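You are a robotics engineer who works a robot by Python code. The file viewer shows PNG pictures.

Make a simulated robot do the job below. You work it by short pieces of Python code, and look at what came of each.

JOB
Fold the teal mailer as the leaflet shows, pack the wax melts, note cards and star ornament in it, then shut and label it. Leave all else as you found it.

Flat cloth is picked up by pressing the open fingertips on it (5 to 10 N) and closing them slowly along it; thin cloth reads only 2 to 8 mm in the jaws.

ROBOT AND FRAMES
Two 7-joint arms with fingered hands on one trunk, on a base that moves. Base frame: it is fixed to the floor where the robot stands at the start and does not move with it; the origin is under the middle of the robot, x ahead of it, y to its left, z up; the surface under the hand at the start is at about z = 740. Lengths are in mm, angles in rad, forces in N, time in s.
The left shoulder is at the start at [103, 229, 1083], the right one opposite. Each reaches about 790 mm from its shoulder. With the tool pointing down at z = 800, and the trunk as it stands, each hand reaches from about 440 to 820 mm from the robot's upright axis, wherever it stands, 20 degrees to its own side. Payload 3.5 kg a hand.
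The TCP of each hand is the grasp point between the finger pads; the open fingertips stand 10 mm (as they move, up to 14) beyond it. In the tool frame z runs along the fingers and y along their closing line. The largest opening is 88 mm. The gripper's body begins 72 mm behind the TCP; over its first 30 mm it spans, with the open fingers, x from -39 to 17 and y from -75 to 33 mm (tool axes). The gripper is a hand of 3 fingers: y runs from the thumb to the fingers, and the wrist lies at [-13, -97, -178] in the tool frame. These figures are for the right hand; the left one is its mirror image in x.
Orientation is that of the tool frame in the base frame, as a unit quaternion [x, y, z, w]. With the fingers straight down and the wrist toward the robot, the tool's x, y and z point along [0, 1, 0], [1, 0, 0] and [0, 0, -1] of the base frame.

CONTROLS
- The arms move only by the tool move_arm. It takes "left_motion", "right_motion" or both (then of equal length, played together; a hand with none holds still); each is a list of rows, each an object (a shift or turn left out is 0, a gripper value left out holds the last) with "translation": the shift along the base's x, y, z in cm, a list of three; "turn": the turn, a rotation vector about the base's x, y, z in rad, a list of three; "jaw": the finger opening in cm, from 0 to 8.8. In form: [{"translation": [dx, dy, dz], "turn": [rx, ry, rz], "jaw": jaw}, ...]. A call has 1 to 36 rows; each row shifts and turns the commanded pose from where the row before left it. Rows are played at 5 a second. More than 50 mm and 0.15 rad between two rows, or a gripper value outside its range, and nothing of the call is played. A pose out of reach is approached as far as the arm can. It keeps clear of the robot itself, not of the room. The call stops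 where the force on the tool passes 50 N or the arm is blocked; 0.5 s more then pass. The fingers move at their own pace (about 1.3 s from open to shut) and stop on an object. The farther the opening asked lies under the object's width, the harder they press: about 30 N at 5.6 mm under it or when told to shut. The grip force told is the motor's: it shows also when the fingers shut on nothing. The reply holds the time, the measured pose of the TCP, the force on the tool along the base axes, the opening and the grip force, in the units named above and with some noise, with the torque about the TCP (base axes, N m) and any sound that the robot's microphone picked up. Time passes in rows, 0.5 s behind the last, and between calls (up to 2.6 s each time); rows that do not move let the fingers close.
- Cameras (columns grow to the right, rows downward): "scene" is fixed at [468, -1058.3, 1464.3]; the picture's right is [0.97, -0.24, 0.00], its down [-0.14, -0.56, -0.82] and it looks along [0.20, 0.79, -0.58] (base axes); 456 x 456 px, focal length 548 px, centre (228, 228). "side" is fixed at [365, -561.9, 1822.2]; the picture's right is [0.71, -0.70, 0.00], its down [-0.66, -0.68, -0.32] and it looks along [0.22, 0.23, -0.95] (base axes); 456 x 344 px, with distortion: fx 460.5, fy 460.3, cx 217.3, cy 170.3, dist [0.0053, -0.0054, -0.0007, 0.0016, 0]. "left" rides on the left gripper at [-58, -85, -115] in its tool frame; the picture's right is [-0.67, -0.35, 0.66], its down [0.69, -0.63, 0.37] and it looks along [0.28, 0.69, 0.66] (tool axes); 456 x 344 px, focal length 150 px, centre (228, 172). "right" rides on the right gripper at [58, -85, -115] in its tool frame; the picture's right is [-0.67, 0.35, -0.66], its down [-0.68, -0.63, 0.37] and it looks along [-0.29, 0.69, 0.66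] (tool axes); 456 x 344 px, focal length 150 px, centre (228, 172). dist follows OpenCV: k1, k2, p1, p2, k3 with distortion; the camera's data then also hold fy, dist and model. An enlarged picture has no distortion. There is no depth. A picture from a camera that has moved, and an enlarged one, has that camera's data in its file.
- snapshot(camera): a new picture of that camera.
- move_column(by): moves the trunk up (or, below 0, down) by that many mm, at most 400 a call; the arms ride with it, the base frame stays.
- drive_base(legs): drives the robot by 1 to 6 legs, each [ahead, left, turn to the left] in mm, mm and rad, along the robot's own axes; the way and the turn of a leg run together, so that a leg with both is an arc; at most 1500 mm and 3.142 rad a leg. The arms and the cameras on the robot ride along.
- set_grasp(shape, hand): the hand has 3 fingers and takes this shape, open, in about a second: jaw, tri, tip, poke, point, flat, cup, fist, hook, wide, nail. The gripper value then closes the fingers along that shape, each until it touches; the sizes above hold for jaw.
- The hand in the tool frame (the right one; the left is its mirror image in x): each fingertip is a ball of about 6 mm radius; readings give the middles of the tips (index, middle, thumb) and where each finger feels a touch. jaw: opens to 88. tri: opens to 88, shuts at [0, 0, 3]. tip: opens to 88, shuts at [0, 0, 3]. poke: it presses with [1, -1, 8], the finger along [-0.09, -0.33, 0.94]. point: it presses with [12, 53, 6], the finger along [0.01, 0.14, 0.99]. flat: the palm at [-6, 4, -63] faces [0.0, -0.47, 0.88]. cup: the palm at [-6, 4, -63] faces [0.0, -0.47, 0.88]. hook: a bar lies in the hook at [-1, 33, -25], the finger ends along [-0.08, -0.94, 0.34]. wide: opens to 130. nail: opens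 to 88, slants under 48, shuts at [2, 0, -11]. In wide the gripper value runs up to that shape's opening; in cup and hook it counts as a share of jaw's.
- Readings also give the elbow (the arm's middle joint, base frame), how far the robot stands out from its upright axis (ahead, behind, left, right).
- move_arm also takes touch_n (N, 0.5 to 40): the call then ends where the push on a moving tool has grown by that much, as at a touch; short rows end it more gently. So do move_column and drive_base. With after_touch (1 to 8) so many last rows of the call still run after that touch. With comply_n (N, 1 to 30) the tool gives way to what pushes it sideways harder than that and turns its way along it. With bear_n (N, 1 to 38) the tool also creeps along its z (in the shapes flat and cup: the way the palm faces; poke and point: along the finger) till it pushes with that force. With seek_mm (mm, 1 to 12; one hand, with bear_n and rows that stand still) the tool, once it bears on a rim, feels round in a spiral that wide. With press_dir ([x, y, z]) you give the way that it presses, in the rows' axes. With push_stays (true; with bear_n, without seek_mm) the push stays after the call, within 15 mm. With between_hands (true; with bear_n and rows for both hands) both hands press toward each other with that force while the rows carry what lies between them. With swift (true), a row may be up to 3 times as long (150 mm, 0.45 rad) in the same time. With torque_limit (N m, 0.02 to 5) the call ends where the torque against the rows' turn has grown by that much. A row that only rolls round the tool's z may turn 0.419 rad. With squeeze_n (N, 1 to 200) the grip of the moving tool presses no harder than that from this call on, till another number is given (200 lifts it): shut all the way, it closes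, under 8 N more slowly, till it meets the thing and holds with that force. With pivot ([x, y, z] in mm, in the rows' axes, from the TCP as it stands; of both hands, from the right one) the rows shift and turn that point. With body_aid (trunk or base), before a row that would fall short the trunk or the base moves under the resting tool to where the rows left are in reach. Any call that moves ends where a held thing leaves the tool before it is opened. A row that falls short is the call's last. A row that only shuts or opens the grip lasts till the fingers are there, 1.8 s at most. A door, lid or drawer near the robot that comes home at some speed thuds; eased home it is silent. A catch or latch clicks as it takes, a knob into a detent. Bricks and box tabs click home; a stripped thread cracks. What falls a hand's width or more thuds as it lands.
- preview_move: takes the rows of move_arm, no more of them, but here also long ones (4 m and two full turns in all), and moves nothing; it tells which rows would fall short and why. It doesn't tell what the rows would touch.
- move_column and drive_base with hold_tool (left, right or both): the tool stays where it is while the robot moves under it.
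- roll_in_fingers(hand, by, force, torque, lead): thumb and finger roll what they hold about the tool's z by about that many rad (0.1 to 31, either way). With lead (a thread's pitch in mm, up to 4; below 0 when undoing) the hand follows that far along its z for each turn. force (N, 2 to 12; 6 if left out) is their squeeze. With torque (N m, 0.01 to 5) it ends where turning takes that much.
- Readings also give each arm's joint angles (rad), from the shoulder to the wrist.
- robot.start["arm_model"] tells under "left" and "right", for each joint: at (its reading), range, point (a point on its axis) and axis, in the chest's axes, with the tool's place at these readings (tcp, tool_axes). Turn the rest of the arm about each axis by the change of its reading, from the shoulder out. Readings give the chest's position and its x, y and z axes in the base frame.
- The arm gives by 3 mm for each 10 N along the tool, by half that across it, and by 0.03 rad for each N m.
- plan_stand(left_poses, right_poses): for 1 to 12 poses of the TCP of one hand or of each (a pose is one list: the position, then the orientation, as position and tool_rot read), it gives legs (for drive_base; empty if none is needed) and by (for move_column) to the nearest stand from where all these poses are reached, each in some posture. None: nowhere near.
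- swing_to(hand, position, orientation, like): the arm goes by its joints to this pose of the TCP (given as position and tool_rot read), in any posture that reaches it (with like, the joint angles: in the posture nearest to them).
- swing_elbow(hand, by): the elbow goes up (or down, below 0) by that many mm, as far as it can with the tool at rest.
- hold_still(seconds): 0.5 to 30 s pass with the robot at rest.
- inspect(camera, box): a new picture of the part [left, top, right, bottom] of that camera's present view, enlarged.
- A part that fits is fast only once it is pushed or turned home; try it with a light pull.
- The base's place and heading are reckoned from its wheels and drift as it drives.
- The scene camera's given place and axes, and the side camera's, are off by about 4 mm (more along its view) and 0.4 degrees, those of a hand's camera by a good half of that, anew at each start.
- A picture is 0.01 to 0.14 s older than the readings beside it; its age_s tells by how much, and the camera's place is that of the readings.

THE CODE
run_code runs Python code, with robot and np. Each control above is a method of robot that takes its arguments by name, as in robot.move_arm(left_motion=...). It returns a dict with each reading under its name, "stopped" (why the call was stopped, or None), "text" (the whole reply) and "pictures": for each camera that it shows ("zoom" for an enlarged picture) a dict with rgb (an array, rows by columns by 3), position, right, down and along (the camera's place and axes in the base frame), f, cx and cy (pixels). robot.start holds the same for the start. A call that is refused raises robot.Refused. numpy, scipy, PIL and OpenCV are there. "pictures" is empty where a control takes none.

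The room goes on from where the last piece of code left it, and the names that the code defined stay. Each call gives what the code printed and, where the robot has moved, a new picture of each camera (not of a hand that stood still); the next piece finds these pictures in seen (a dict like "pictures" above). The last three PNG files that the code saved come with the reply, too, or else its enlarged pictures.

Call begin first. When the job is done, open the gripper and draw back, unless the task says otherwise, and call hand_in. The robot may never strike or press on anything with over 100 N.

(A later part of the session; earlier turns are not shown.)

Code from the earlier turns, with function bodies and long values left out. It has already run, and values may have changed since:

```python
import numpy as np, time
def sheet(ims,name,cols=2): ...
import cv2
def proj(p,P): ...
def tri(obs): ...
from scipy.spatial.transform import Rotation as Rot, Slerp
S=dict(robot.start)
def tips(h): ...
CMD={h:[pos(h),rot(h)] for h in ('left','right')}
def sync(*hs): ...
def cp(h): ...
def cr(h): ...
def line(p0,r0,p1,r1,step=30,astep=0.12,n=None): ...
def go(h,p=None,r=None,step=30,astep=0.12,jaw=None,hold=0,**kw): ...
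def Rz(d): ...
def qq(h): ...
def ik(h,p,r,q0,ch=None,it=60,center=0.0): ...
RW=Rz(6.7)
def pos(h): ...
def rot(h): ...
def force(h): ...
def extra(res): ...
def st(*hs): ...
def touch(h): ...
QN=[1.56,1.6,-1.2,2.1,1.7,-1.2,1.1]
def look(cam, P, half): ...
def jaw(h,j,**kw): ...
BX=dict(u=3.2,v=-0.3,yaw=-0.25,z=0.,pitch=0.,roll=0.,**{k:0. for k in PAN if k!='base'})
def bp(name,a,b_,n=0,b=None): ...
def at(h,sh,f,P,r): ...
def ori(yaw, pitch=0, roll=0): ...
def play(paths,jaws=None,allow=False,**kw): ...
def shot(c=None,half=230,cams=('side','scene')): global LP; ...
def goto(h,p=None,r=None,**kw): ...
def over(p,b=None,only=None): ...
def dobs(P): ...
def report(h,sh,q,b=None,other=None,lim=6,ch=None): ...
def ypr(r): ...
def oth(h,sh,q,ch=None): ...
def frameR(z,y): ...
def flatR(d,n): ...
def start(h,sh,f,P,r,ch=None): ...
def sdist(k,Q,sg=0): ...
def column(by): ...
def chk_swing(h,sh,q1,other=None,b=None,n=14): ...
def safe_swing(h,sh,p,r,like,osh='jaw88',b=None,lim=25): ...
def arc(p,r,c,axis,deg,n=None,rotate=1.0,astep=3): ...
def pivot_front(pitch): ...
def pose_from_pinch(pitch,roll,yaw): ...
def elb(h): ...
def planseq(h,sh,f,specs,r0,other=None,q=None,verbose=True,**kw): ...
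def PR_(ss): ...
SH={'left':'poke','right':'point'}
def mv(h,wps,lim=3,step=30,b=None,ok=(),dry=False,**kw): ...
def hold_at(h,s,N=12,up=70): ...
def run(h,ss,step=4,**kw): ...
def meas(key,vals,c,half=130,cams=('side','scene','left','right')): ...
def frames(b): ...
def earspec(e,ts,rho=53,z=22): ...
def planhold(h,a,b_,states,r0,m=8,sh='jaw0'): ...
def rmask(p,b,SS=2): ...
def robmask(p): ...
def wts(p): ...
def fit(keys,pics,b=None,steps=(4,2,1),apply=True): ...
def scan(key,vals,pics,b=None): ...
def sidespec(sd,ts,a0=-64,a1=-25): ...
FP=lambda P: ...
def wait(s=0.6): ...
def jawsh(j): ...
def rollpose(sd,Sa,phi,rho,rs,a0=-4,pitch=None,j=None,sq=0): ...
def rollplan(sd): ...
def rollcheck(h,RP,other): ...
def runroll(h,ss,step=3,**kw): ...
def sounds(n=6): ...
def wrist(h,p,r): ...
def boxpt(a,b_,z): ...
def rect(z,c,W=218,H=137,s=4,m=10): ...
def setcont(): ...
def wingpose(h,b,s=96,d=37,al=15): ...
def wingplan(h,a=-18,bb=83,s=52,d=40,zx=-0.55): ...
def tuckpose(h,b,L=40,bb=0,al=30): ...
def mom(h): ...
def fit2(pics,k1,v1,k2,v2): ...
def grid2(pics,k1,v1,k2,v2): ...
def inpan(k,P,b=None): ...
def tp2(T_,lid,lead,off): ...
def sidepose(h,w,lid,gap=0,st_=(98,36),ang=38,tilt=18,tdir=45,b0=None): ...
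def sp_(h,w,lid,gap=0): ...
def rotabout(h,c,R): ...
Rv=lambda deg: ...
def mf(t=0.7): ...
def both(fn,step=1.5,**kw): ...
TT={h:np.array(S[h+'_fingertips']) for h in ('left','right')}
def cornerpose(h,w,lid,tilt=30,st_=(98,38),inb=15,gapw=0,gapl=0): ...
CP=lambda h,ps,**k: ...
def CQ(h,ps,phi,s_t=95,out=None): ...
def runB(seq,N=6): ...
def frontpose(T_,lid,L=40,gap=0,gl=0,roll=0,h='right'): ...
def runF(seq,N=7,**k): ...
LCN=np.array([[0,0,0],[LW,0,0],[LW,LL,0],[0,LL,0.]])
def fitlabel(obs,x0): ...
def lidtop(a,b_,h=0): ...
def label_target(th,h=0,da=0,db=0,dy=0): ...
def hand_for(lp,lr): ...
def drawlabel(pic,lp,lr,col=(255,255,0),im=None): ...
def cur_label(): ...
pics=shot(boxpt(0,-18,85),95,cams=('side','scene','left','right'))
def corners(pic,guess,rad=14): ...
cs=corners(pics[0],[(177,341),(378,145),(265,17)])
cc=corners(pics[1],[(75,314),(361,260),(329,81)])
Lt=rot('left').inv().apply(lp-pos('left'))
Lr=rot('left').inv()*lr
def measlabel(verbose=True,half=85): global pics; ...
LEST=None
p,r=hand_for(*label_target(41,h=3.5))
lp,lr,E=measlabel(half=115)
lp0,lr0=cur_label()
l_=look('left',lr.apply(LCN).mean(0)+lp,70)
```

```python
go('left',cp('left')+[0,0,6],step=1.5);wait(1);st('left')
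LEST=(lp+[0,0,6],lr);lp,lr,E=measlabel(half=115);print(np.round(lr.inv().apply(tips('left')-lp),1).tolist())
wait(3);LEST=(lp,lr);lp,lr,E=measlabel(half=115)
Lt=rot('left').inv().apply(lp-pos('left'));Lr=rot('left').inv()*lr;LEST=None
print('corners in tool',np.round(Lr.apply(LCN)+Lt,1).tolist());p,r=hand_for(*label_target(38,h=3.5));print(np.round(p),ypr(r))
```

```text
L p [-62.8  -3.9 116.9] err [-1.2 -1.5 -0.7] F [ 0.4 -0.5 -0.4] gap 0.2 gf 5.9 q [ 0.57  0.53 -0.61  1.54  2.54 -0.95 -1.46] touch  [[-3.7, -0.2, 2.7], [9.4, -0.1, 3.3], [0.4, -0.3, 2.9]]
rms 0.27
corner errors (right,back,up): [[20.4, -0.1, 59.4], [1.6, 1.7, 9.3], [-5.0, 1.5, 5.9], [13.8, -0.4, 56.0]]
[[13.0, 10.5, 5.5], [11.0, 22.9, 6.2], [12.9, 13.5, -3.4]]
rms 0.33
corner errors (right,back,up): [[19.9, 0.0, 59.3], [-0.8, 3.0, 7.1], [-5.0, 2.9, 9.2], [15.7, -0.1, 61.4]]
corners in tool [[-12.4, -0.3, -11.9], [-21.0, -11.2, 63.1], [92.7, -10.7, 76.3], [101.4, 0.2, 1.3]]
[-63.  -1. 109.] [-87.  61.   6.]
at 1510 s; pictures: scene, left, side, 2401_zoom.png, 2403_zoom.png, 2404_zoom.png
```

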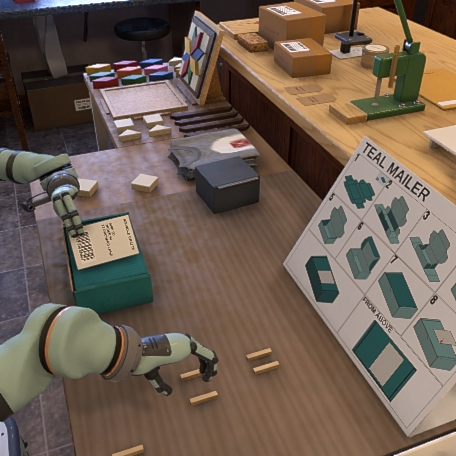

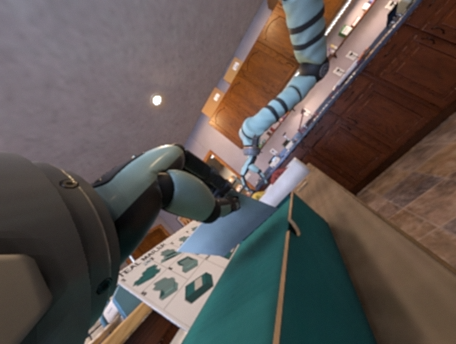

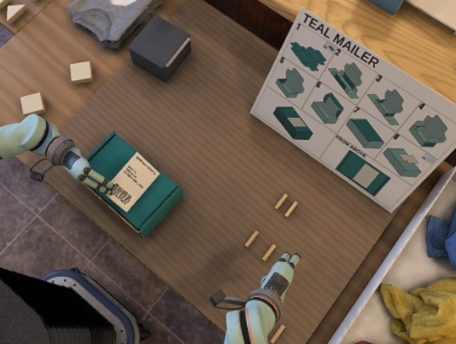

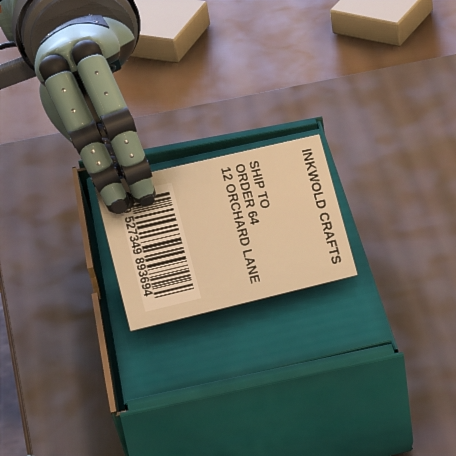

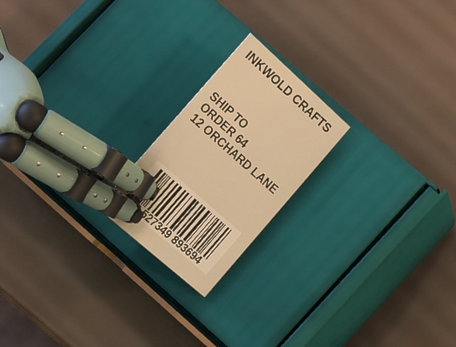

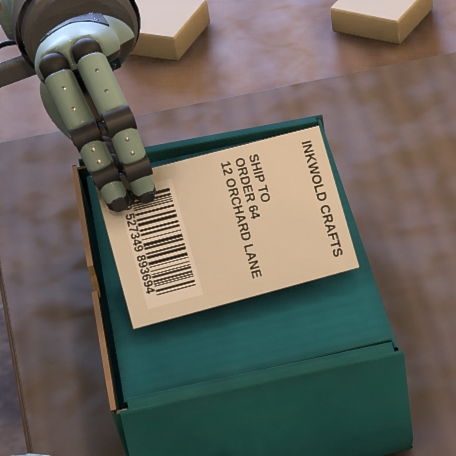

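```python
Q=np.array([12,15,0.]);Qt=Lr.apply(Q)+Lt;print(Qt)
rP=ori(-86.5,53,6.5);OFF=np.zeros(3)
def place(th,h=0):
    tp_,tr_=label_target(th,h=h);return tp_+tr_.apply(Q)-rP.apply(Qt)+OFF,rP
for th in (28,14):
    p,r=place(th);q,e=ik('left',p,r,qq('left'),center=.1);print(th,np.round(p),np.round(q,2),report('left',jawsh(6),q,lim=12))
goto('left',*place(44,5))
for th in (44,38,33,28): go('left',*place(th),step=1.5,touch_n=4)
f=mf();st('left')
LEST=label_target(28);lp,lr,E=measlabel(half=115);print(np.round(lr.inv().apply(tips('left')-lp),1).tolist())
sheet([drawlabel(p_,*label_target(0),col=(255,0,0),im=drawlabel(p_,lp,lr)) for p_ in pics],'a.png',2)
```

```text
[ 1.17 -1.93  1.65]
28 [-62.   5.  96.] [ 0.51  0.39 -0.44  1.46  2.36 -1.18 -1.3 ] {}
14 [-61.  10.  81.] [ 0.5   0.37 -0.41  1.41  2.37 -1.23 -1.32] {'lid': (3.6, 't2')}
L p [-62.8   3.9  97.9] err [-0.8 -0.7  2.2] F [ 0.1 -0.4  0.5] gap 0.0 gf 5.8 q [ 0.58  0.53 -0.62  1.49  2.54 -1.01 -1.46] touch  [[-4.0, -0.6, 2.9], [10.1, 0.3, 4.1], [-0.4, 0.2, 2.9]]
rms 0.25
corner errors (right,back,up): [[12.0, -0.9, 37.4], [1.5, -1.0, -1.2], [4.6, -1.2, 3.8], [15.1, -1.0, 42.4]]
[[11.5, 9.7, 3.7], [9.8, 23.3, 5.7], [9.3, 13.4, -3.5]]
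at 1518 s; pictures: scene, left, side, a.png
```

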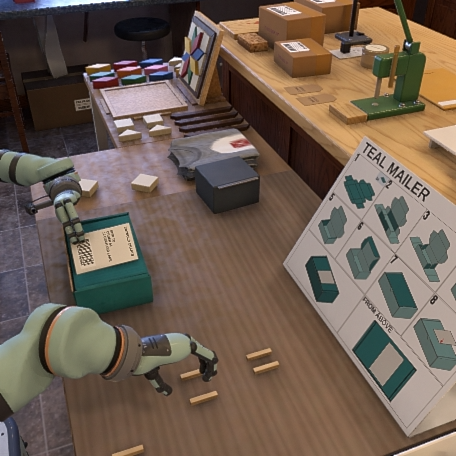

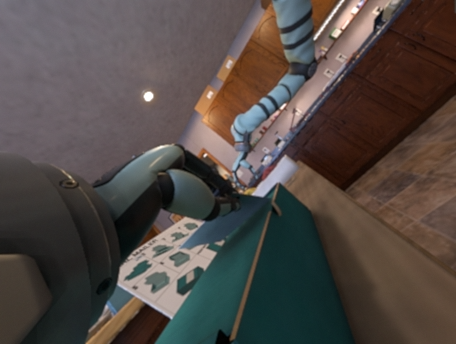

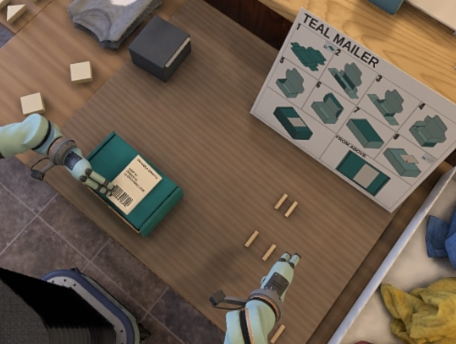

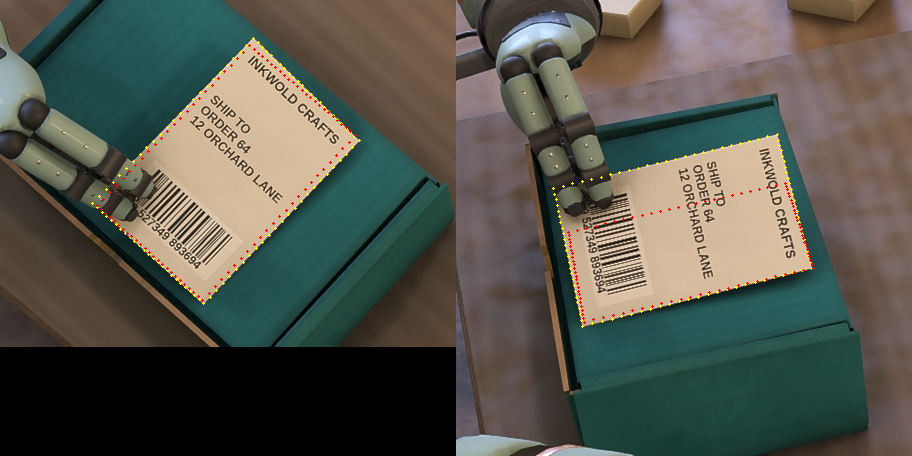

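```python
OFF=np.array([1.0,1.5,-0.5]);rP=ori(-86,51,6.0)
for th in (24,20,16): 
    r=go('left',*place(th),step=1.2,touch_n=4)
    if r['stopped']: break
f=mf();st('left');print(f['left'])
LEST=label_target(16);lp,lr,E=measlabel(half=115);print(np.round(lr.inv().apply(tips('left')-lp),1).tolist())
l_=look('left',lp,45)
sheet([drawlabel(p_,*label_target(0),col=(255,0,0),im=drawlabel(p_,lp,lr)) for p_ in pics]+[l_['rgb']],'a.png',2)
```

```text
L p [-60.1   9.8  84.1] err [ 0.1 -1.2  1.3] F [-0.  -1.   0.4] gap 0.0 gf 5.8 q [ 0.58  0.54 -0.63  1.47  2.52 -1.01 -1.45] touch  [[-5.1, 0.2, 3.9], [8.9, -0.4, 4.5], [-0.1, -1.7, 0.0]]
[0.   0.03 0.38]
rms 0.17
corner errors (right,back,up): [[3.9, 1.2, 22.3], [0.1, -1.3, -1.4], [4.7, -1.4, 0.7], [8.5, 1.1, 24.4]]
[[13.5, 9.8, 3.1], [12.0, 23.4, 5.6], [9.8, 13.0, -5.1]]
at 1522 s; pictures: scene, left, side, a.png
```

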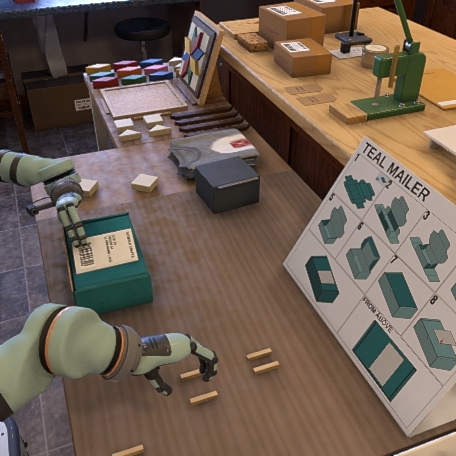

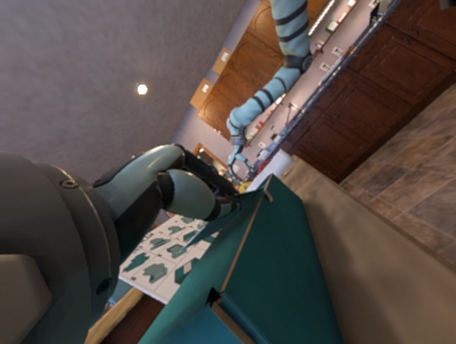

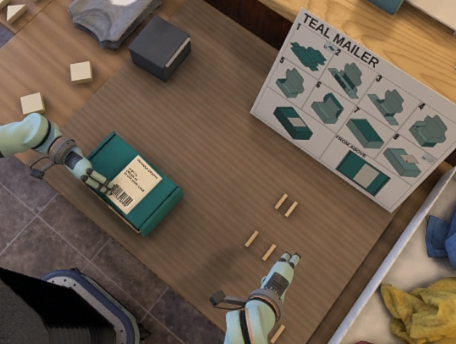

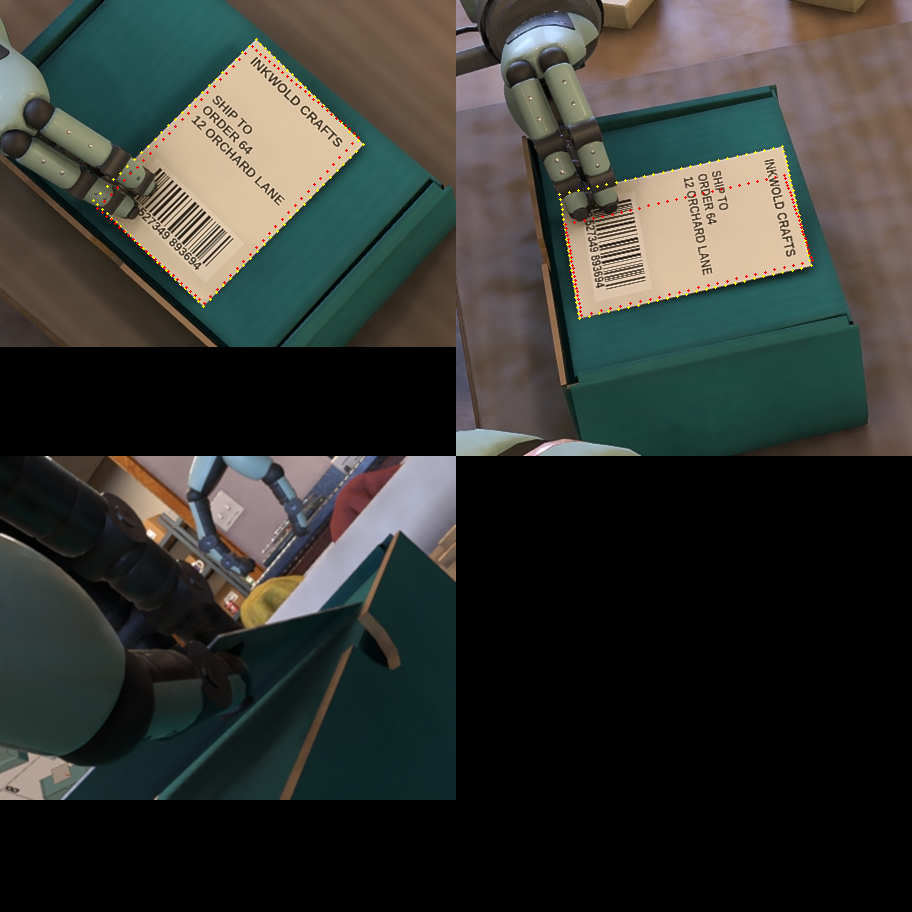

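```python
c=cp('left')+cr('left').apply(Qt)
p,r=rotabout('left',c,Rz(2.0));go('left',p+[-0.5,0.8,-4],r,step=1,astep=0.02,touch_n=4)
f=mf();st('left');print(f['left'])
LEST=label_target(14);lp,lr,E=measlabel(half=115);print(np.round(lr.inv().apply(tips('left')-lp),1).tolist())
jaw('right',56,squeeze_n=25);wait(1);SH['right']=jawsh(56);TT['right']=np.array(S['right_fingertips'])
OO=oth('left',SH['left'],qq('left'))
def pinpose(b_=-47,a=5,roll=22,gap=0):
    P,n=lidtop(a,b_,0);ey=Rz(BX['yaw']).apply([1.,0,0]);ey-=n*(ey@n);ey/=np.linalg.norm(ey)
    r=Rot.from_rotvec(ey*np.radians(roll))*frameR(-n,ey)
    for it in range(4):
        d=r.apply(TT['right'])@n;e=min(d[0],d[1])-d[2];r=Rot.from_rotvec(np.cross(ey,n)*-e/68)*r
    T3=r.apply(TT['right']);k=int(np.argmin(T3[:2]@n));mid=(T3[k]+T3[2])/2
    return P+n*(7.5+gap)-mid,r
for roll in (0,12,22):
    p,r=pinpose(roll=roll);q,e=ik('right',p,r,QN,center=.3);print(roll,np.round(p),ypr(r),np.round(q,2),report('right',SH['right'],q,None,OO,lim=30),np.round(label_target(0)[1].inv().apply(p+r.apply(TT['right'])-label_target(0)[0]),1).tolist())
```

```text
L p [-60.3  10.3  80.7] err [ 0.3 -1.4  1.9] F [ 0.3 -0.1  1.3] gap 0.0 gf 5.9 q [ 0.55  0.54 -0.62  1.49  2.49 -0.96 -1.46] touch  [[-5.3, -0.1, 4.4], [10.5, 0.1, 6.0], [-0.3, -4.2, -2.4]]
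[-0.11  0.19  0.75]
rms 0.18
corner errors (right,back,up): [[2.7, -0.4, 16.7], [0.5, -1.0, -1.5], [1.2, -1.0, -1.8], [3.4, -0.4, 16.4]]
[[14.2, 10.7, 4.7], [13.5, 24.4, 6.3], [10.0, 13.9, -3.1]]
0 [-14. -40.  76.] [-2.  2.  0.] [ 1.26  0.63 -1.36  1.81  1.03 -1.69  2.12] {'B': (21.8, 'm1'), 'lid': (1.6, 'm2'), 'T': (27.8, 't2'), 'other': (29.1, 't1')} [[58.0, 96.6, 7.7], [71.2, 96.9, 7.5], [62.1, 29.0, 7.5]]
12 [-14. -41.  77.] [-2.  4. 12.] [ 1.13  0.72 -1.27  1.89  0.84 -1.47  2.09] {'B': (22.0, 'm1'), 'lid': (1.7, 'm2'), 'T': (27.7, 't2')} [[58.3, 96.6, 10.4], [71.2, 96.9, 7.5], [62.1, 29.0, 7.5]]
22 [-14. -42.  77.] [-0.  5. 22.] [ 1.02  0.78 -1.21  1.93  0.68 -1.25  2.06] {'B': (21.9, 'm1'), 'lid': (1.8, 'm2'), 'T': (27.6, 't2')} [[58.8, 96.4, 12.6], [71.0, 97.0, 7.5], [62.3, 29.0, 7.5]]
at 1526 s; pictures: scene, right, left, side, 2428_zoom.png, 2429_zoom.png
```

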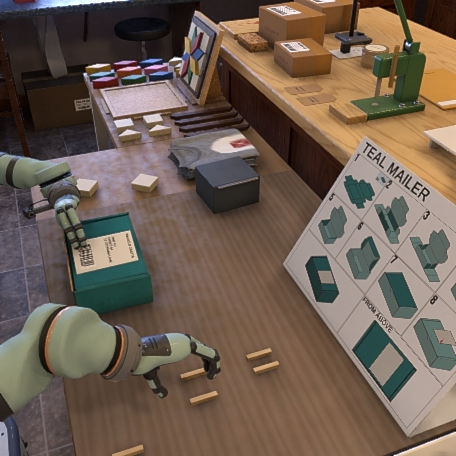

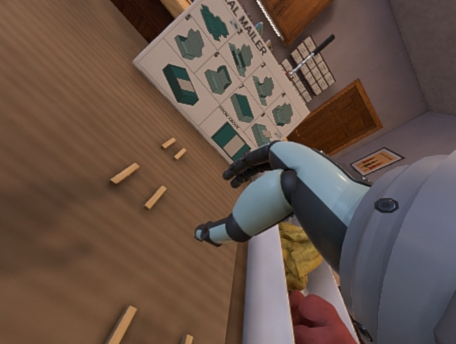

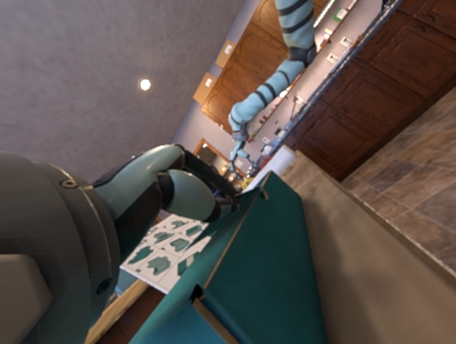

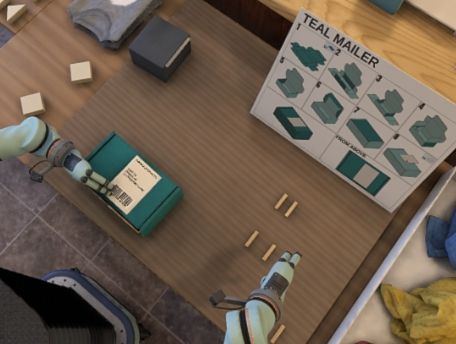

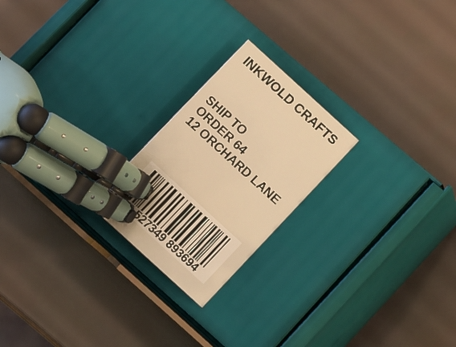

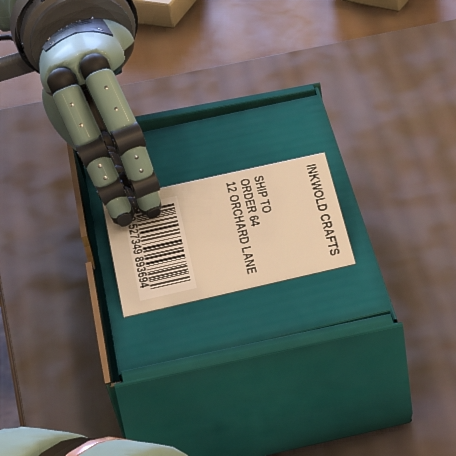

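```python
def pin2(gap):
    p,r=pinpose(b_=-45.5,a=0,roll=15,gap=gap);c=p+r.apply((TT['right'][1]+TT['right'][2])/2);R=Rz(6)
    return c+R.apply(p-c),R*r
p,r=pin2(1.0);print(np.round(label_target(0)[1].inv().apply(p+r.apply(TT['right'])-label_target(0)[0]),1).tolist())
mv('right',[([0,-250,160],ori(5,5,10)),(p+[0,-40,60],r),pin2(18)],lim=8,step=20)
goto('right',*pin2(10));print(np.round(label_target(0)[1].inv().apply(tips('right')-label_target(0)[0]),1).tolist())
res=go('right',*pin2(-4),step=0.8,touch_n=2)
f=mf();st();print(f,np.round(label_target(0)[1].inv().apply(tips('right')-label_target(0)[0]),1).tolist())
pics=shot(boxpt(0,-18,70),100,cams=('side','scene','right','left'))
sheet([drawlabel(p_,*label_target(0,h=-1.5),col=(255,0,0)) for p_ in pics],'a.png',2)
```

```text
[[53.5, 90.5, 12.1], [66.0, 92.2, 8.5], [64.3, 23.8, 8.5]]
[[53.7, 89.1, 22.5], [66.2, 90.8, 18.7], [64.4, 22.4, 19.0]]
>> stopped in row 14 (right hand): the force on the tool changed by as much as was asked; the commanded pose now lies on the row's line, as far along as the tool got
L p [-62.8  11.2  79.7] err [-2.2 -0.5  0.9] F [-0.8  0.3  1. ] gap 0.1 gf 6.5 q [ 0.55  0.53 -0.62  1.49  2.49 -0.96 -1.46] touch  [[-4.1, 0.9, 3.5], [7.6, 1.0, 6.6], [-0.6, -3.4, -3.1]]
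R p [-19.9 -42.   77.5] err [-0.  -0.1 -0.1] F [0.7 0.  0.9] gap 57.2 gf 0.1 q [ 0.67  0.48 -0.7   1.92  0.74 -1.55  1.5 ] touch  [-, [-12.7, 34.0, 9.7], -]
{'left': array([-0.08, -0.  ,  0.75]), 'right': array([ 0.22, -0.02,  0.93])} [[55.9, 90.1, 11.7], [68.5, 91.8, 8.0], [66.6, 23.3, 8.2]]
at 1537 s; pictures: scene, right, side, a.png
```

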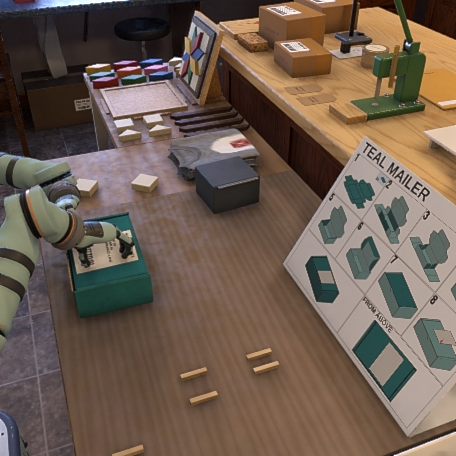

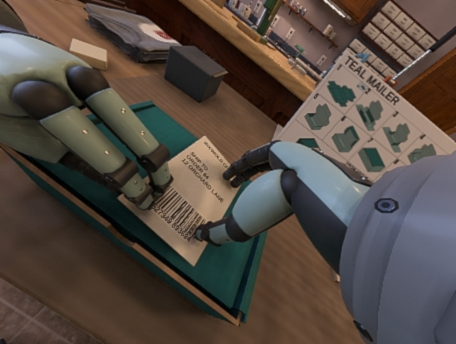

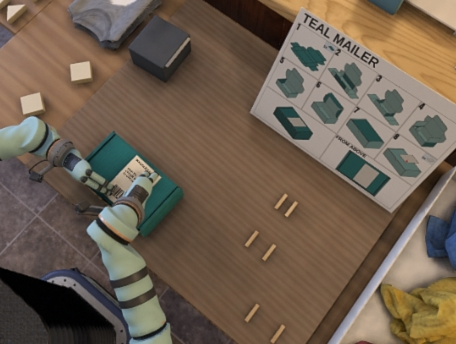

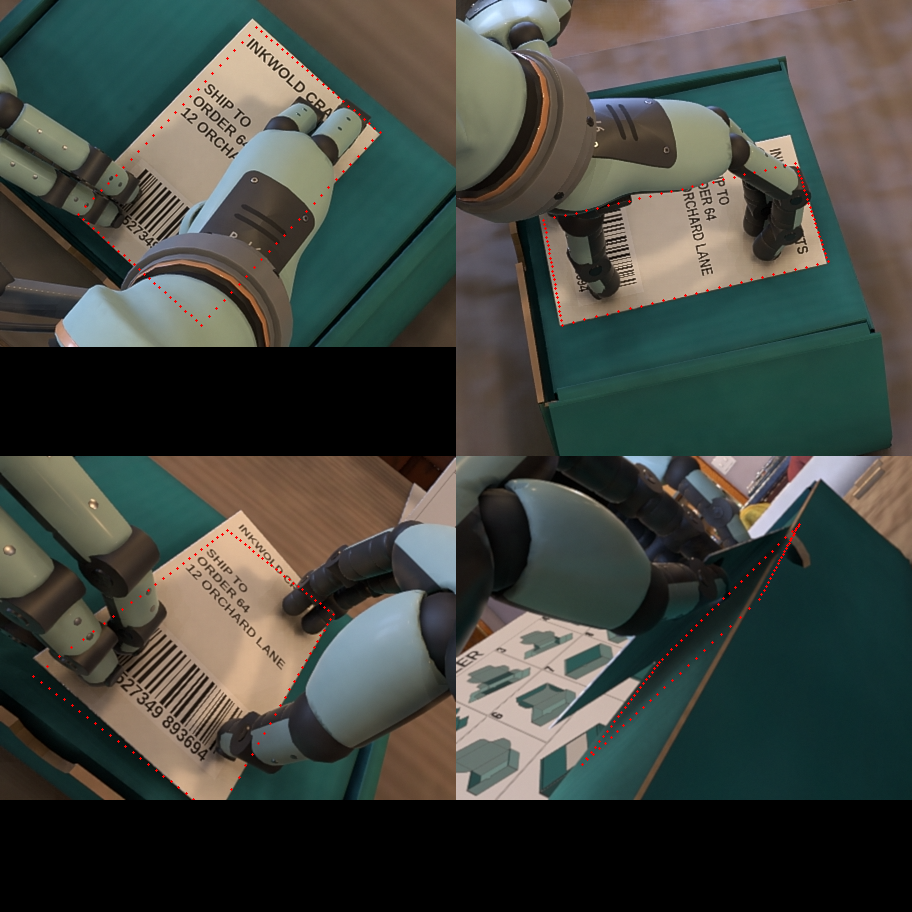

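```python
c=cp('right')+cr('right').apply(TT['right'][1]);go('right',*rotabout('right',c,Rv(0.7)),astep=0.02)
res=play({'right':[tuple(CMD['right'])]*12},bear_n=3,press_dir=[0,0,-1],push_stays=True,allow=True)
print(res['text'][:60],extra(res));st('right')
yl=cr('left').apply([0,1,0]);hb=Rz(-84).apply([-1.,0,0])
res=play({'left':line(cp('left'),cr('left'),cp('left')+yl*3,cr('left'),n=4)},{'left':11},allow=True)
wait(.8);st()
for k in range(3):
    res=go('left',cp('left')+hb*9+[0,0,0.3],step=1.5,allow=True);print(np.round(force('left'),1),touch('left'),np.round(force('right'),1),touch('right'))
go('left',cp('left')+hb*25+[0,0,25],step=5,allow=True)
st();sounds(12)
pics=shot(boxpt(0,-18,70),100,cams=('side','scene','right','left'))
sheet([drawlabel(p_,*label_target(0,h=-1.5),col=(255,0,0)) for p_ in pics],'a.png',2)
```

```text
t: 1539.9
left_position: [395.1, -183.1, 828.6]
left_tool_ro []
R p [-19.7 -42.3  77.2] err [0. 0. 0.] F [ 0.3 -1.5  4.8] gap 57.1 gf 0.2 q [ 0.67  0.48 -0.7   1.92  0.73 -1.54  1.49] touch  [-, [-13.0, 34.5, 10.4], [1.4, -38.3, 10.3]]
L p [-59.2   8.3  82.1] err [ 1.5 -1.6  1. ] F [-1.   0.  -0.2] gap 10.2 gf 0.0 q [ 0.55  0.53 -0.63  1.49  2.48 -0.95 -1.45] touch None
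R p [-20.  -41.4  76.7] err [-0.3  0.9 -0.5] F [ 0.4 -0.2  2.1] gap 54.3 gf 0.0 q [ 0.66  0.48 -0.71  1.92  0.73 -1.54  1.5 ] touch  [-, [-12.5, 34.3, 10.1], -]
[ 0.8 -0.1  0.1] None [-0.3 -0.5  2. ]  [-, [-13.5, 34.4, 9.9], -]
[-0.3 -0.4 -1. ] None [-0.6  0.2  1.7]  [-, [-11.9, 31.7, 9.4], [-5.9, -25.5, 10.3]]
[-0.1  0.  -1. ] None [0.3 0.6 2.5]  [-, [-13.3, 33.5, 10.3], [-5.4, -37.9, 8.7]]
L p [-66.6  60.3 107.5] err [-0.5 -1.3  0.5] F [-0.5  0.6 -0.6] gap 12.0 gf 0.1 q [ 0.49  0.65 -0.53  1.6   2.52 -1.03 -1.36] touch None
R p [-21.9 -41.7  75.3] err [-2.2  0.6 -1.9] F [-1.2 -0.6  2.9] gap 54.6 gf 0.0 q [ 0.66  0.48 -0.7   1.92  0.72 -1.53  1.49] touch  [-, [-11.7, 34.0, 9.8], -]
at 1551 s; pictures: scene, left, side, a.png
```

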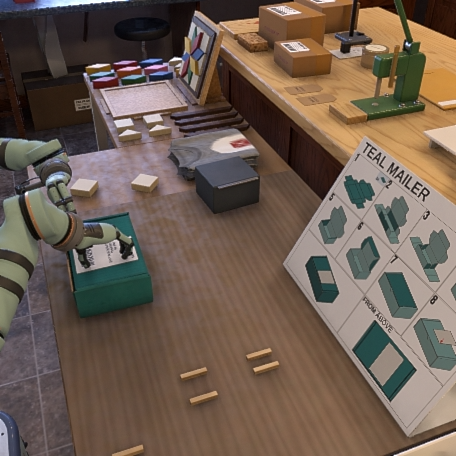

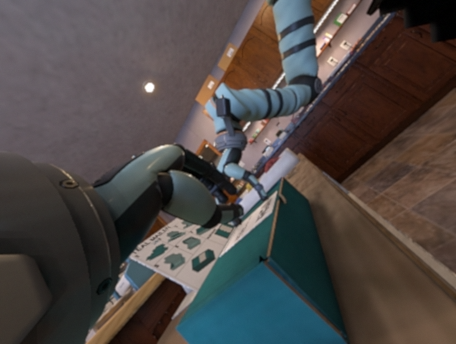

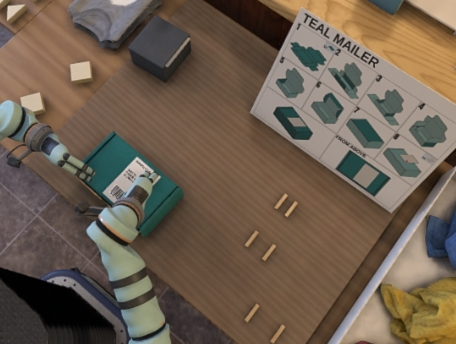

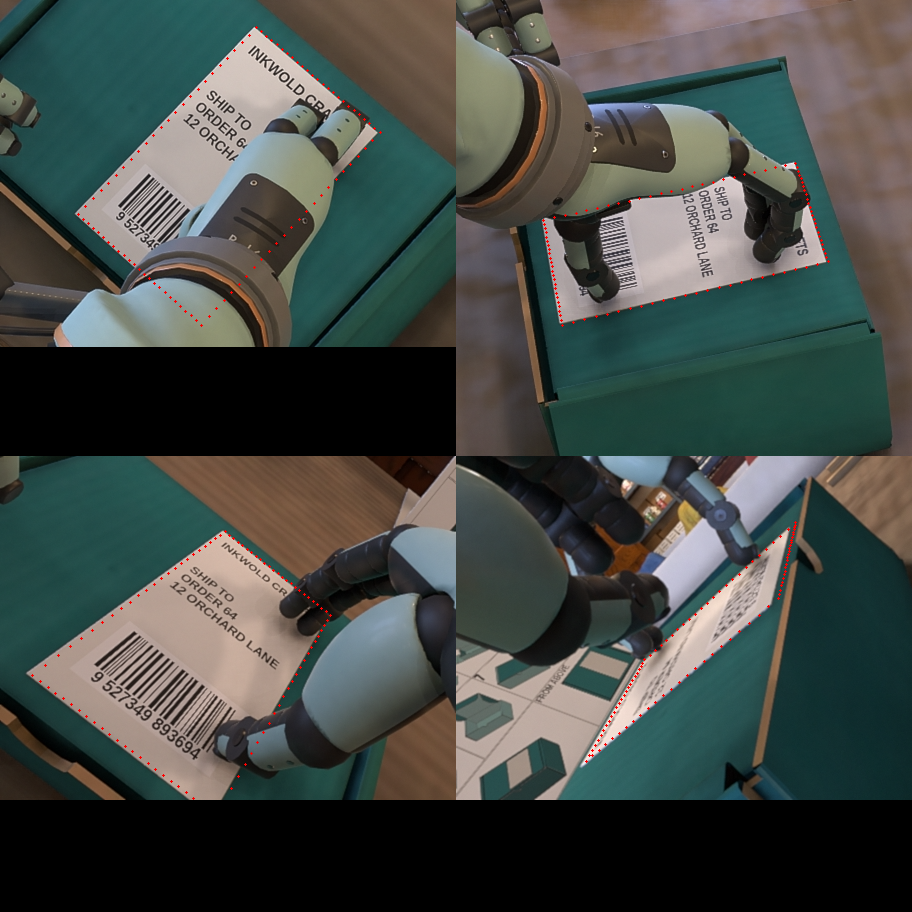

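```python
mv('left',[(cp('left')+[-10,90,60],ori(-70,30,0)),([-40,280,190],ori(-35,10,0))],lim=5)
def pushN(N,rows=14):
    res=play({'right':[tuple(CMD['right'])]*rows},bear_n=N,press_dir=[0,0,-1],allow=True)
    f=RW.inv().apply(S.get('right_mean force',S['right_wrist_force']));print('push',np.round(force('right'),1),np.round(pos('right'),1),touch('right'),extra(res))
sync('right');pushN(10,16)
go('right',cp('right')+[0,0,12],step=3,allow=True)
for b_ in (-18.5,8):
    p,r=pinpose(b_=b_,a=-1,roll=0,gap=9);goto('right',p,r)
    go('right',p+[0,0,-14],r,step=1.5,touch_n=2,quiet=True);pushN(10,16)
    go('right',cp('right')+[0,0,14],step=3,allow=True)
sounds(20)
mv('right',[(cp('right')+[-20,-150,70],ori(5,10,10)),([20,-330,130],ori(0,15,0))],lim=5)
LEST=label_target(0,h=-1.5);lp,lr,E=measlabel(half=115)
sheet([p_['rgb'] for p_ in pics],'a.png',2)
```

```text
push [ 1.2 -1.   8.9] [-21.5 -41.4  75.5]  [-, [-12.9, 34.7, 9.9], [-4.5, -37.5, 8.6]] []
push [-0.5 -0.6  9.7] [-18.5 -11.8  73.5]  [-, [-6.4, 33.7, 9.5], [3.3, -38.5, 10.2]] []
push [ 0.5 -0.5 11.1] [-19.2  14.9  73.2]  [-, [-8.7, 33.7, 9.6], [2.9, -39.0, 10.4]] []
rms 0.19
corner errors (right,back,up): [[-1.1, -0.6, -0.9], [-1.1, -0.8, -1.3], [-0.8, -0.8, -1.7], [-0.8, -0.6, -1.2]]
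at 1582 s; pictures: scene, right, left, side, a.png
```

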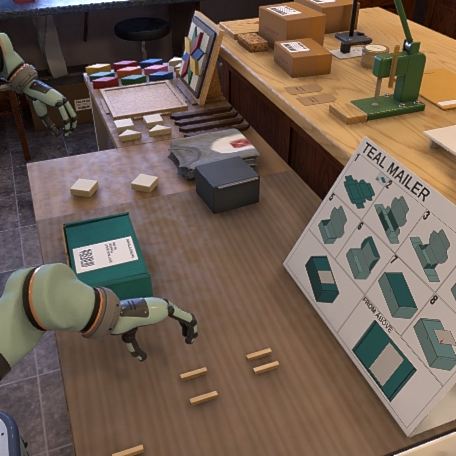

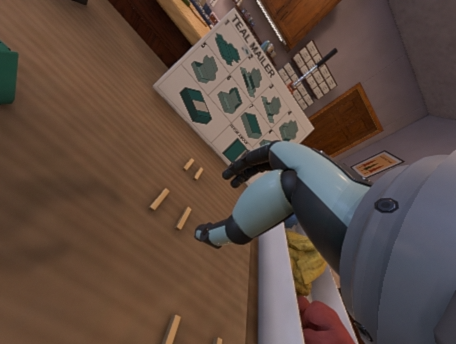

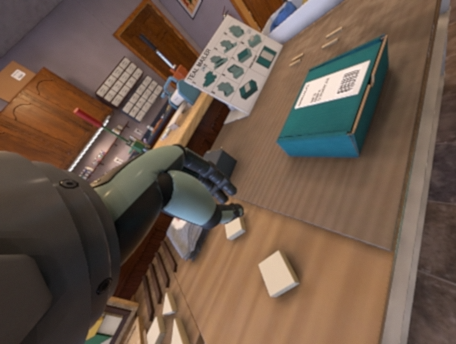

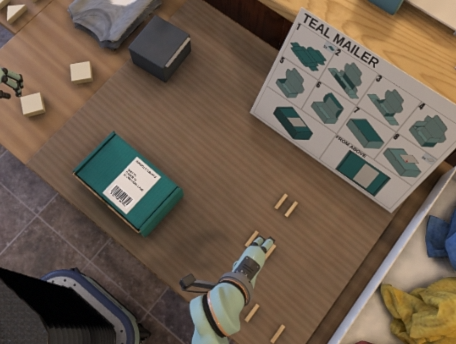

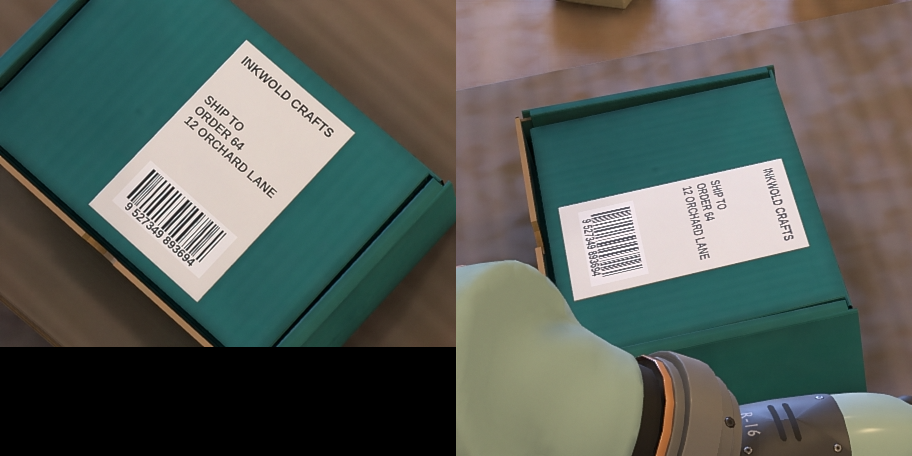

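```python
jaw('right',0,squeeze_n=25);SH['right']='jaw0';rr=ori(20,5,0)
def above(a,b_,h): return at('right','jaw0','m',lidtop(a,b_,7+h)[0],rr)
mv('right',[(above(-1,-60,70)+[-10,-80,0],rr),above(-1,-18.5,15)],lim=5)
goto('right',above(-1,-18.5,8),rr);go('right',cp('right')+[0,0,-16],step=1.5,touch_n=2,quiet=True);pushN(12,16)
pushN(5,10);p0=pos('right').copy()
lat=Rz(BX['yaw']).apply([0,1.,0])
for k in range(3):
    play({'right':line(cp('right'),rr,cp('right')+lat*3,rr,n=4)},bear_n=5,press_dir=[0,0,-1],allow=True);print(np.round(force('right'),1),np.round(pos('right')-p0,1),np.round(tips('right')[1],1))
go('right',cp('right')+[0,0,15],step=3,allow=True)
mv('right',[(cp('right')+[-20,-150,70],ori(5,10,10)),([20,-380,120],ori(0,15,0))],lim=5)
pics=shot(bp('base',0,0,45),165,cams=('side','scene'));fit(['u','v','yaw'],pics,steps=(2,1,.5))
LEST=label_target(0,h=-1.5);lp,lr,E=measlabel(half=115)
sheet([p_['rgb'] for p_ in pics],'a.png',2)
```

```text
push [ 2.  -0.3 12.4] [-25.7 -11.5  72.3] None []
push [-0.2 -1.   5.7] [-26.1 -11.5  72.4] None []
[-0.2 -1.1  4.1] [-1.1  2.7 -0.7] [-24.3 -17.8  70.7]
[ 0.4 -2.2  6. ] [-1.9  5.7 -0.4] [-25.  -14.9  71. ]
[-0.2 -0.8  3. ] [-1.1  8.7  0.6] [-24.3 -11.9  72. ]
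{'u': -16.3, 'v': 2.5, 'yaw': -2.7}
rms 0.14
corner errors (right,back,up): [[-0.8, -0.8, -0.7], [-0.8, -0.5, -1.3], [-1.1, -0.5, -1.7], [-1.1, -0.8, -1.0]]
at 1605 s; pictures: scene, right, side, a.png
```

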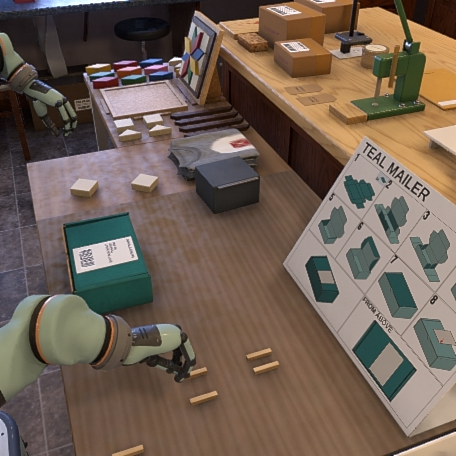

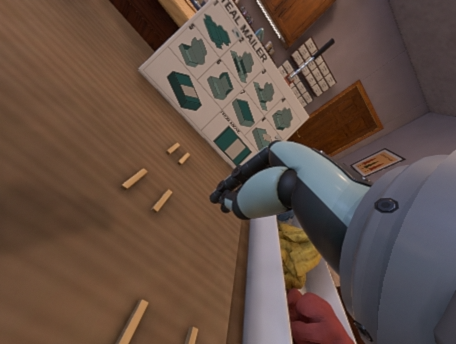

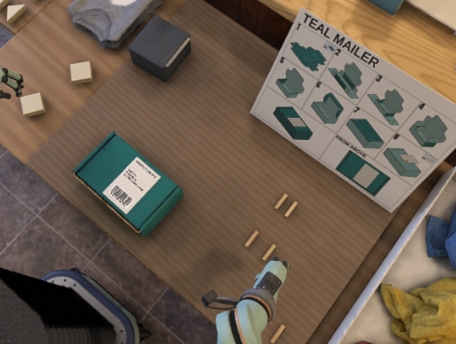

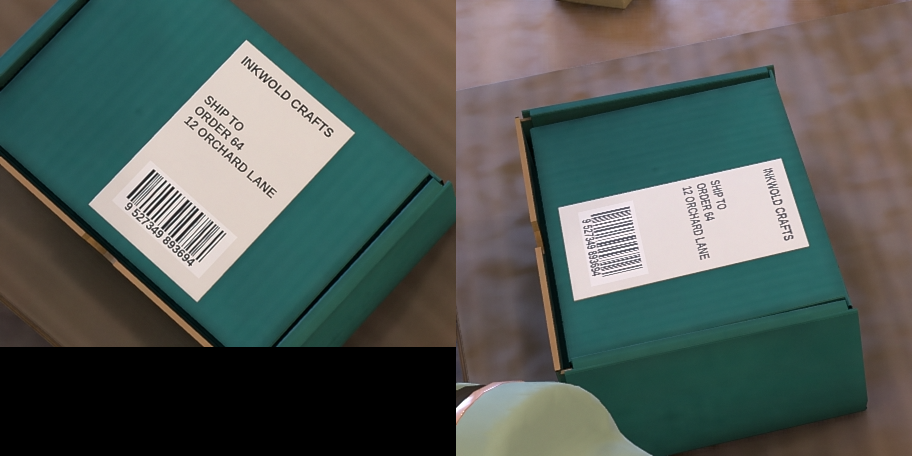

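```python
BX['yaw']=-2.5
mv('right',[(above(-1,-60,70)+[-10,-80,0],rr),above(-50,-49,15)],lim=5)
goto('right',above(-50,-49,8),rr);go('right',cp('right')+[0,0,-16],step=1.5,touch_n=2,quiet=True);pushN(8,10)
cur=(-50,-49)
for nxt in [(49,-49),(49,-34),(-50,-34),(-50,-18.5),(49,-18.5),(49,-3),(-50,-3),(-50,12),(49,12)]:
    d=lidtop(*nxt)[0]-lidtop(*cur)[0];n=max(5,int(np.linalg.norm(d)/4));tgt=cp('right')+d;tgt[:2]=above(*nxt,0)[:2]
    res=play({'right':line(cp('right'),rr,tgt,rr,n=n)+[(tgt,rr)]*2},bear_n=8,press_dir=[0,0,-1],allow=True);cur=nxt
    print(nxt,np.round(force('right'),1),np.round(inpan('base',tips('right')[1]),1),res['stopped'])
    if res['stopped']: break
go('right',cp('right')+[0,0,15],step=3,allow=True)
mv('right',[(cp('right')+[-40,-170,70],ori(5,10,10)),([20,-400,120],ori(0,15,0))],lim=5)
pics=shot(bp('base',0,0,45),165,cams=('side','scene'));fit(['u','v','yaw'],pics,steps=(2,1,.5))
LEST=label_target(0,h=-1.5);lp,lr,E=measlabel(half=125);sounds(40)
sheet([p_['rgb'] for p_ in pics],'a.png',2)
```

```text
push [0.8 0.1 8.4] [-76.1 -37.6  69.1]  [-, [-7.2, -0.2, 2.5], -] []
(49, -49) [-3.6  0.1  7.9] [ 37.8 -51.2  71.7] None
(49, -34) [-0.6 -2.   7.4] [ 39.5 -38.1  71. ] None
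(-50, -34) [ 0.6 -2.1  7.1] [-60.8 -37.5  65.5] None
(-50, -18.5) [ 2.1 -3.7  8.4] [-60.1 -23.2  67. ] None
(49, -18.5) [-4.3  0.1  7.8] [ 35.5 -20.9  66.8] None
(49, -3) [-1.9 -4.2  5.9] [ 41.6 -11.3  66. ] None
(-50, -3) [0.7 0.3 0. ] [-61.7  -6.7  17.3] None
(-50, 12) [ 0.5 -2.8  8.6] [-60.8   9.    5.9] None
(49, 12) [-3.4  0.8  8.5] [32.9 10.8  5.5] None
mv right {'B': (-2.8, 'm0', 0, 48), 'lid': (-9.1, 't0', 0, 48), 'wR': (-4.9, 'm2', 13, 48), 'PR': (-7.1, 't2', 14, 48), 'IR': (-6.1, 'm2', 13, 48), 'eBR': (0.6, 'm2', 13, 48), 'SR': (-5.5, 'm2', 14, 48)} every row is in reach
Traceback (most recent call last):
  File "code209", line 11, in <module>
    mv('right',[(cp('right')+[-40,-170,70],ori(5,10,10)),([20,-400,120],ori(0,15,0))],lim=5)
    ~~^^^^^^^^^^^^^^^^^^^^^^^^^^^^^^^^^^^^^^^^^^^^^^^^^^^^^^^^^^^^^^^^^^^^^^^^^^^^^^^^^^^^^^
  File "code65", line 15, in mv
    if bad or 'every row' not in pv: print('mv',h,bad,pv[:300]);raise Short('transit unsafe')
                                                                ^^^^^^^^^^^^^^^^^^^^^^^^^^^^^
Short: transit unsafe
at 1649 s; pictures: scene, right, side
```

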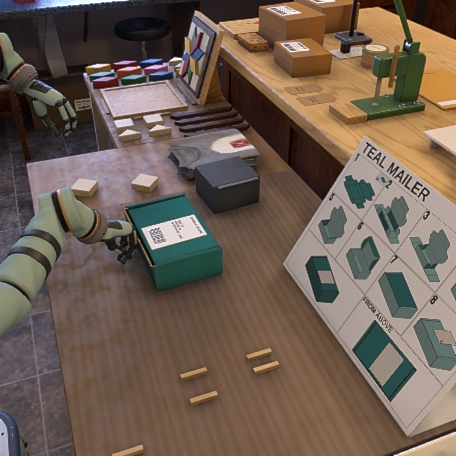

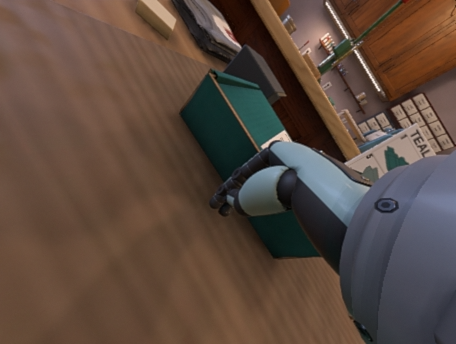

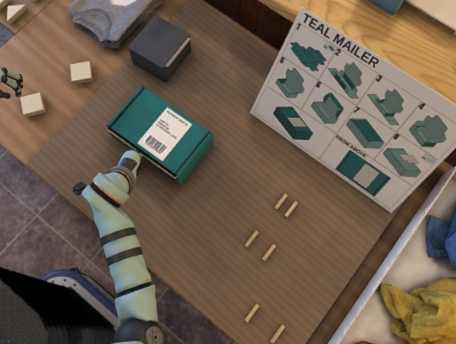

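```python
sync('right');st('right')
go('right',cp('right')+[-30,0,10],step=5,touch_n=5)
BX['u']=115;BX['v']=15;BX['yaw']=7
pics=shot([110,10,45],200,cams=('side','scene'));fit(['u','v','yaw'],pics,steps=(16,8,4,2,1,.5))
mv('right',[(cp('right')+[-20,-30,90],rr),([-40,-200,150],ori(10,10,5)),([20,-400,120],ori(0,15,0))],lim=5)
pics=shot(bp('base',0,0,45),165,cams=('side','scene'));fit(['u','v','yaw'],pics,steps=(2,1,.5));fit(['lid','F','B'],pics,steps=(1,.5),apply=False)
P1=list(pics)
LEST=label_target(0,h=-1.5);lp,lr,E=measlabel(half=130);sounds(60)
sheet([p_['rgb'] for p_ in P1]+[over(p_) for p_ in P1],'a.png',2)
```

```text
R p [22.7 19.1 15.3] err [0. 0. 0.] F [-0.4  0.   0.3] gap 0.0 gf 25.3 q [ 0.83  0.28 -0.85  1.48  0.58 -1.32  1.12] touch None
{'u': 125.5, 'v': 26.0, 'yaw': 2.2}
{'u': 125.5, 'v': 25.5, 'yaw': 1.9}
{'lid': 101.0, 'F': 85.5, 'B': 90.5}
rms 0.1
corner errors (right,back,up): [[-1.5, 0.7, -0.1], [-1.5, 0.5, -0.7], [-1.2, 0.5, -1.0], [-1.2, 0.7, -0.4]]
at 1656 s; pictures: scene, right, side, a.png
```

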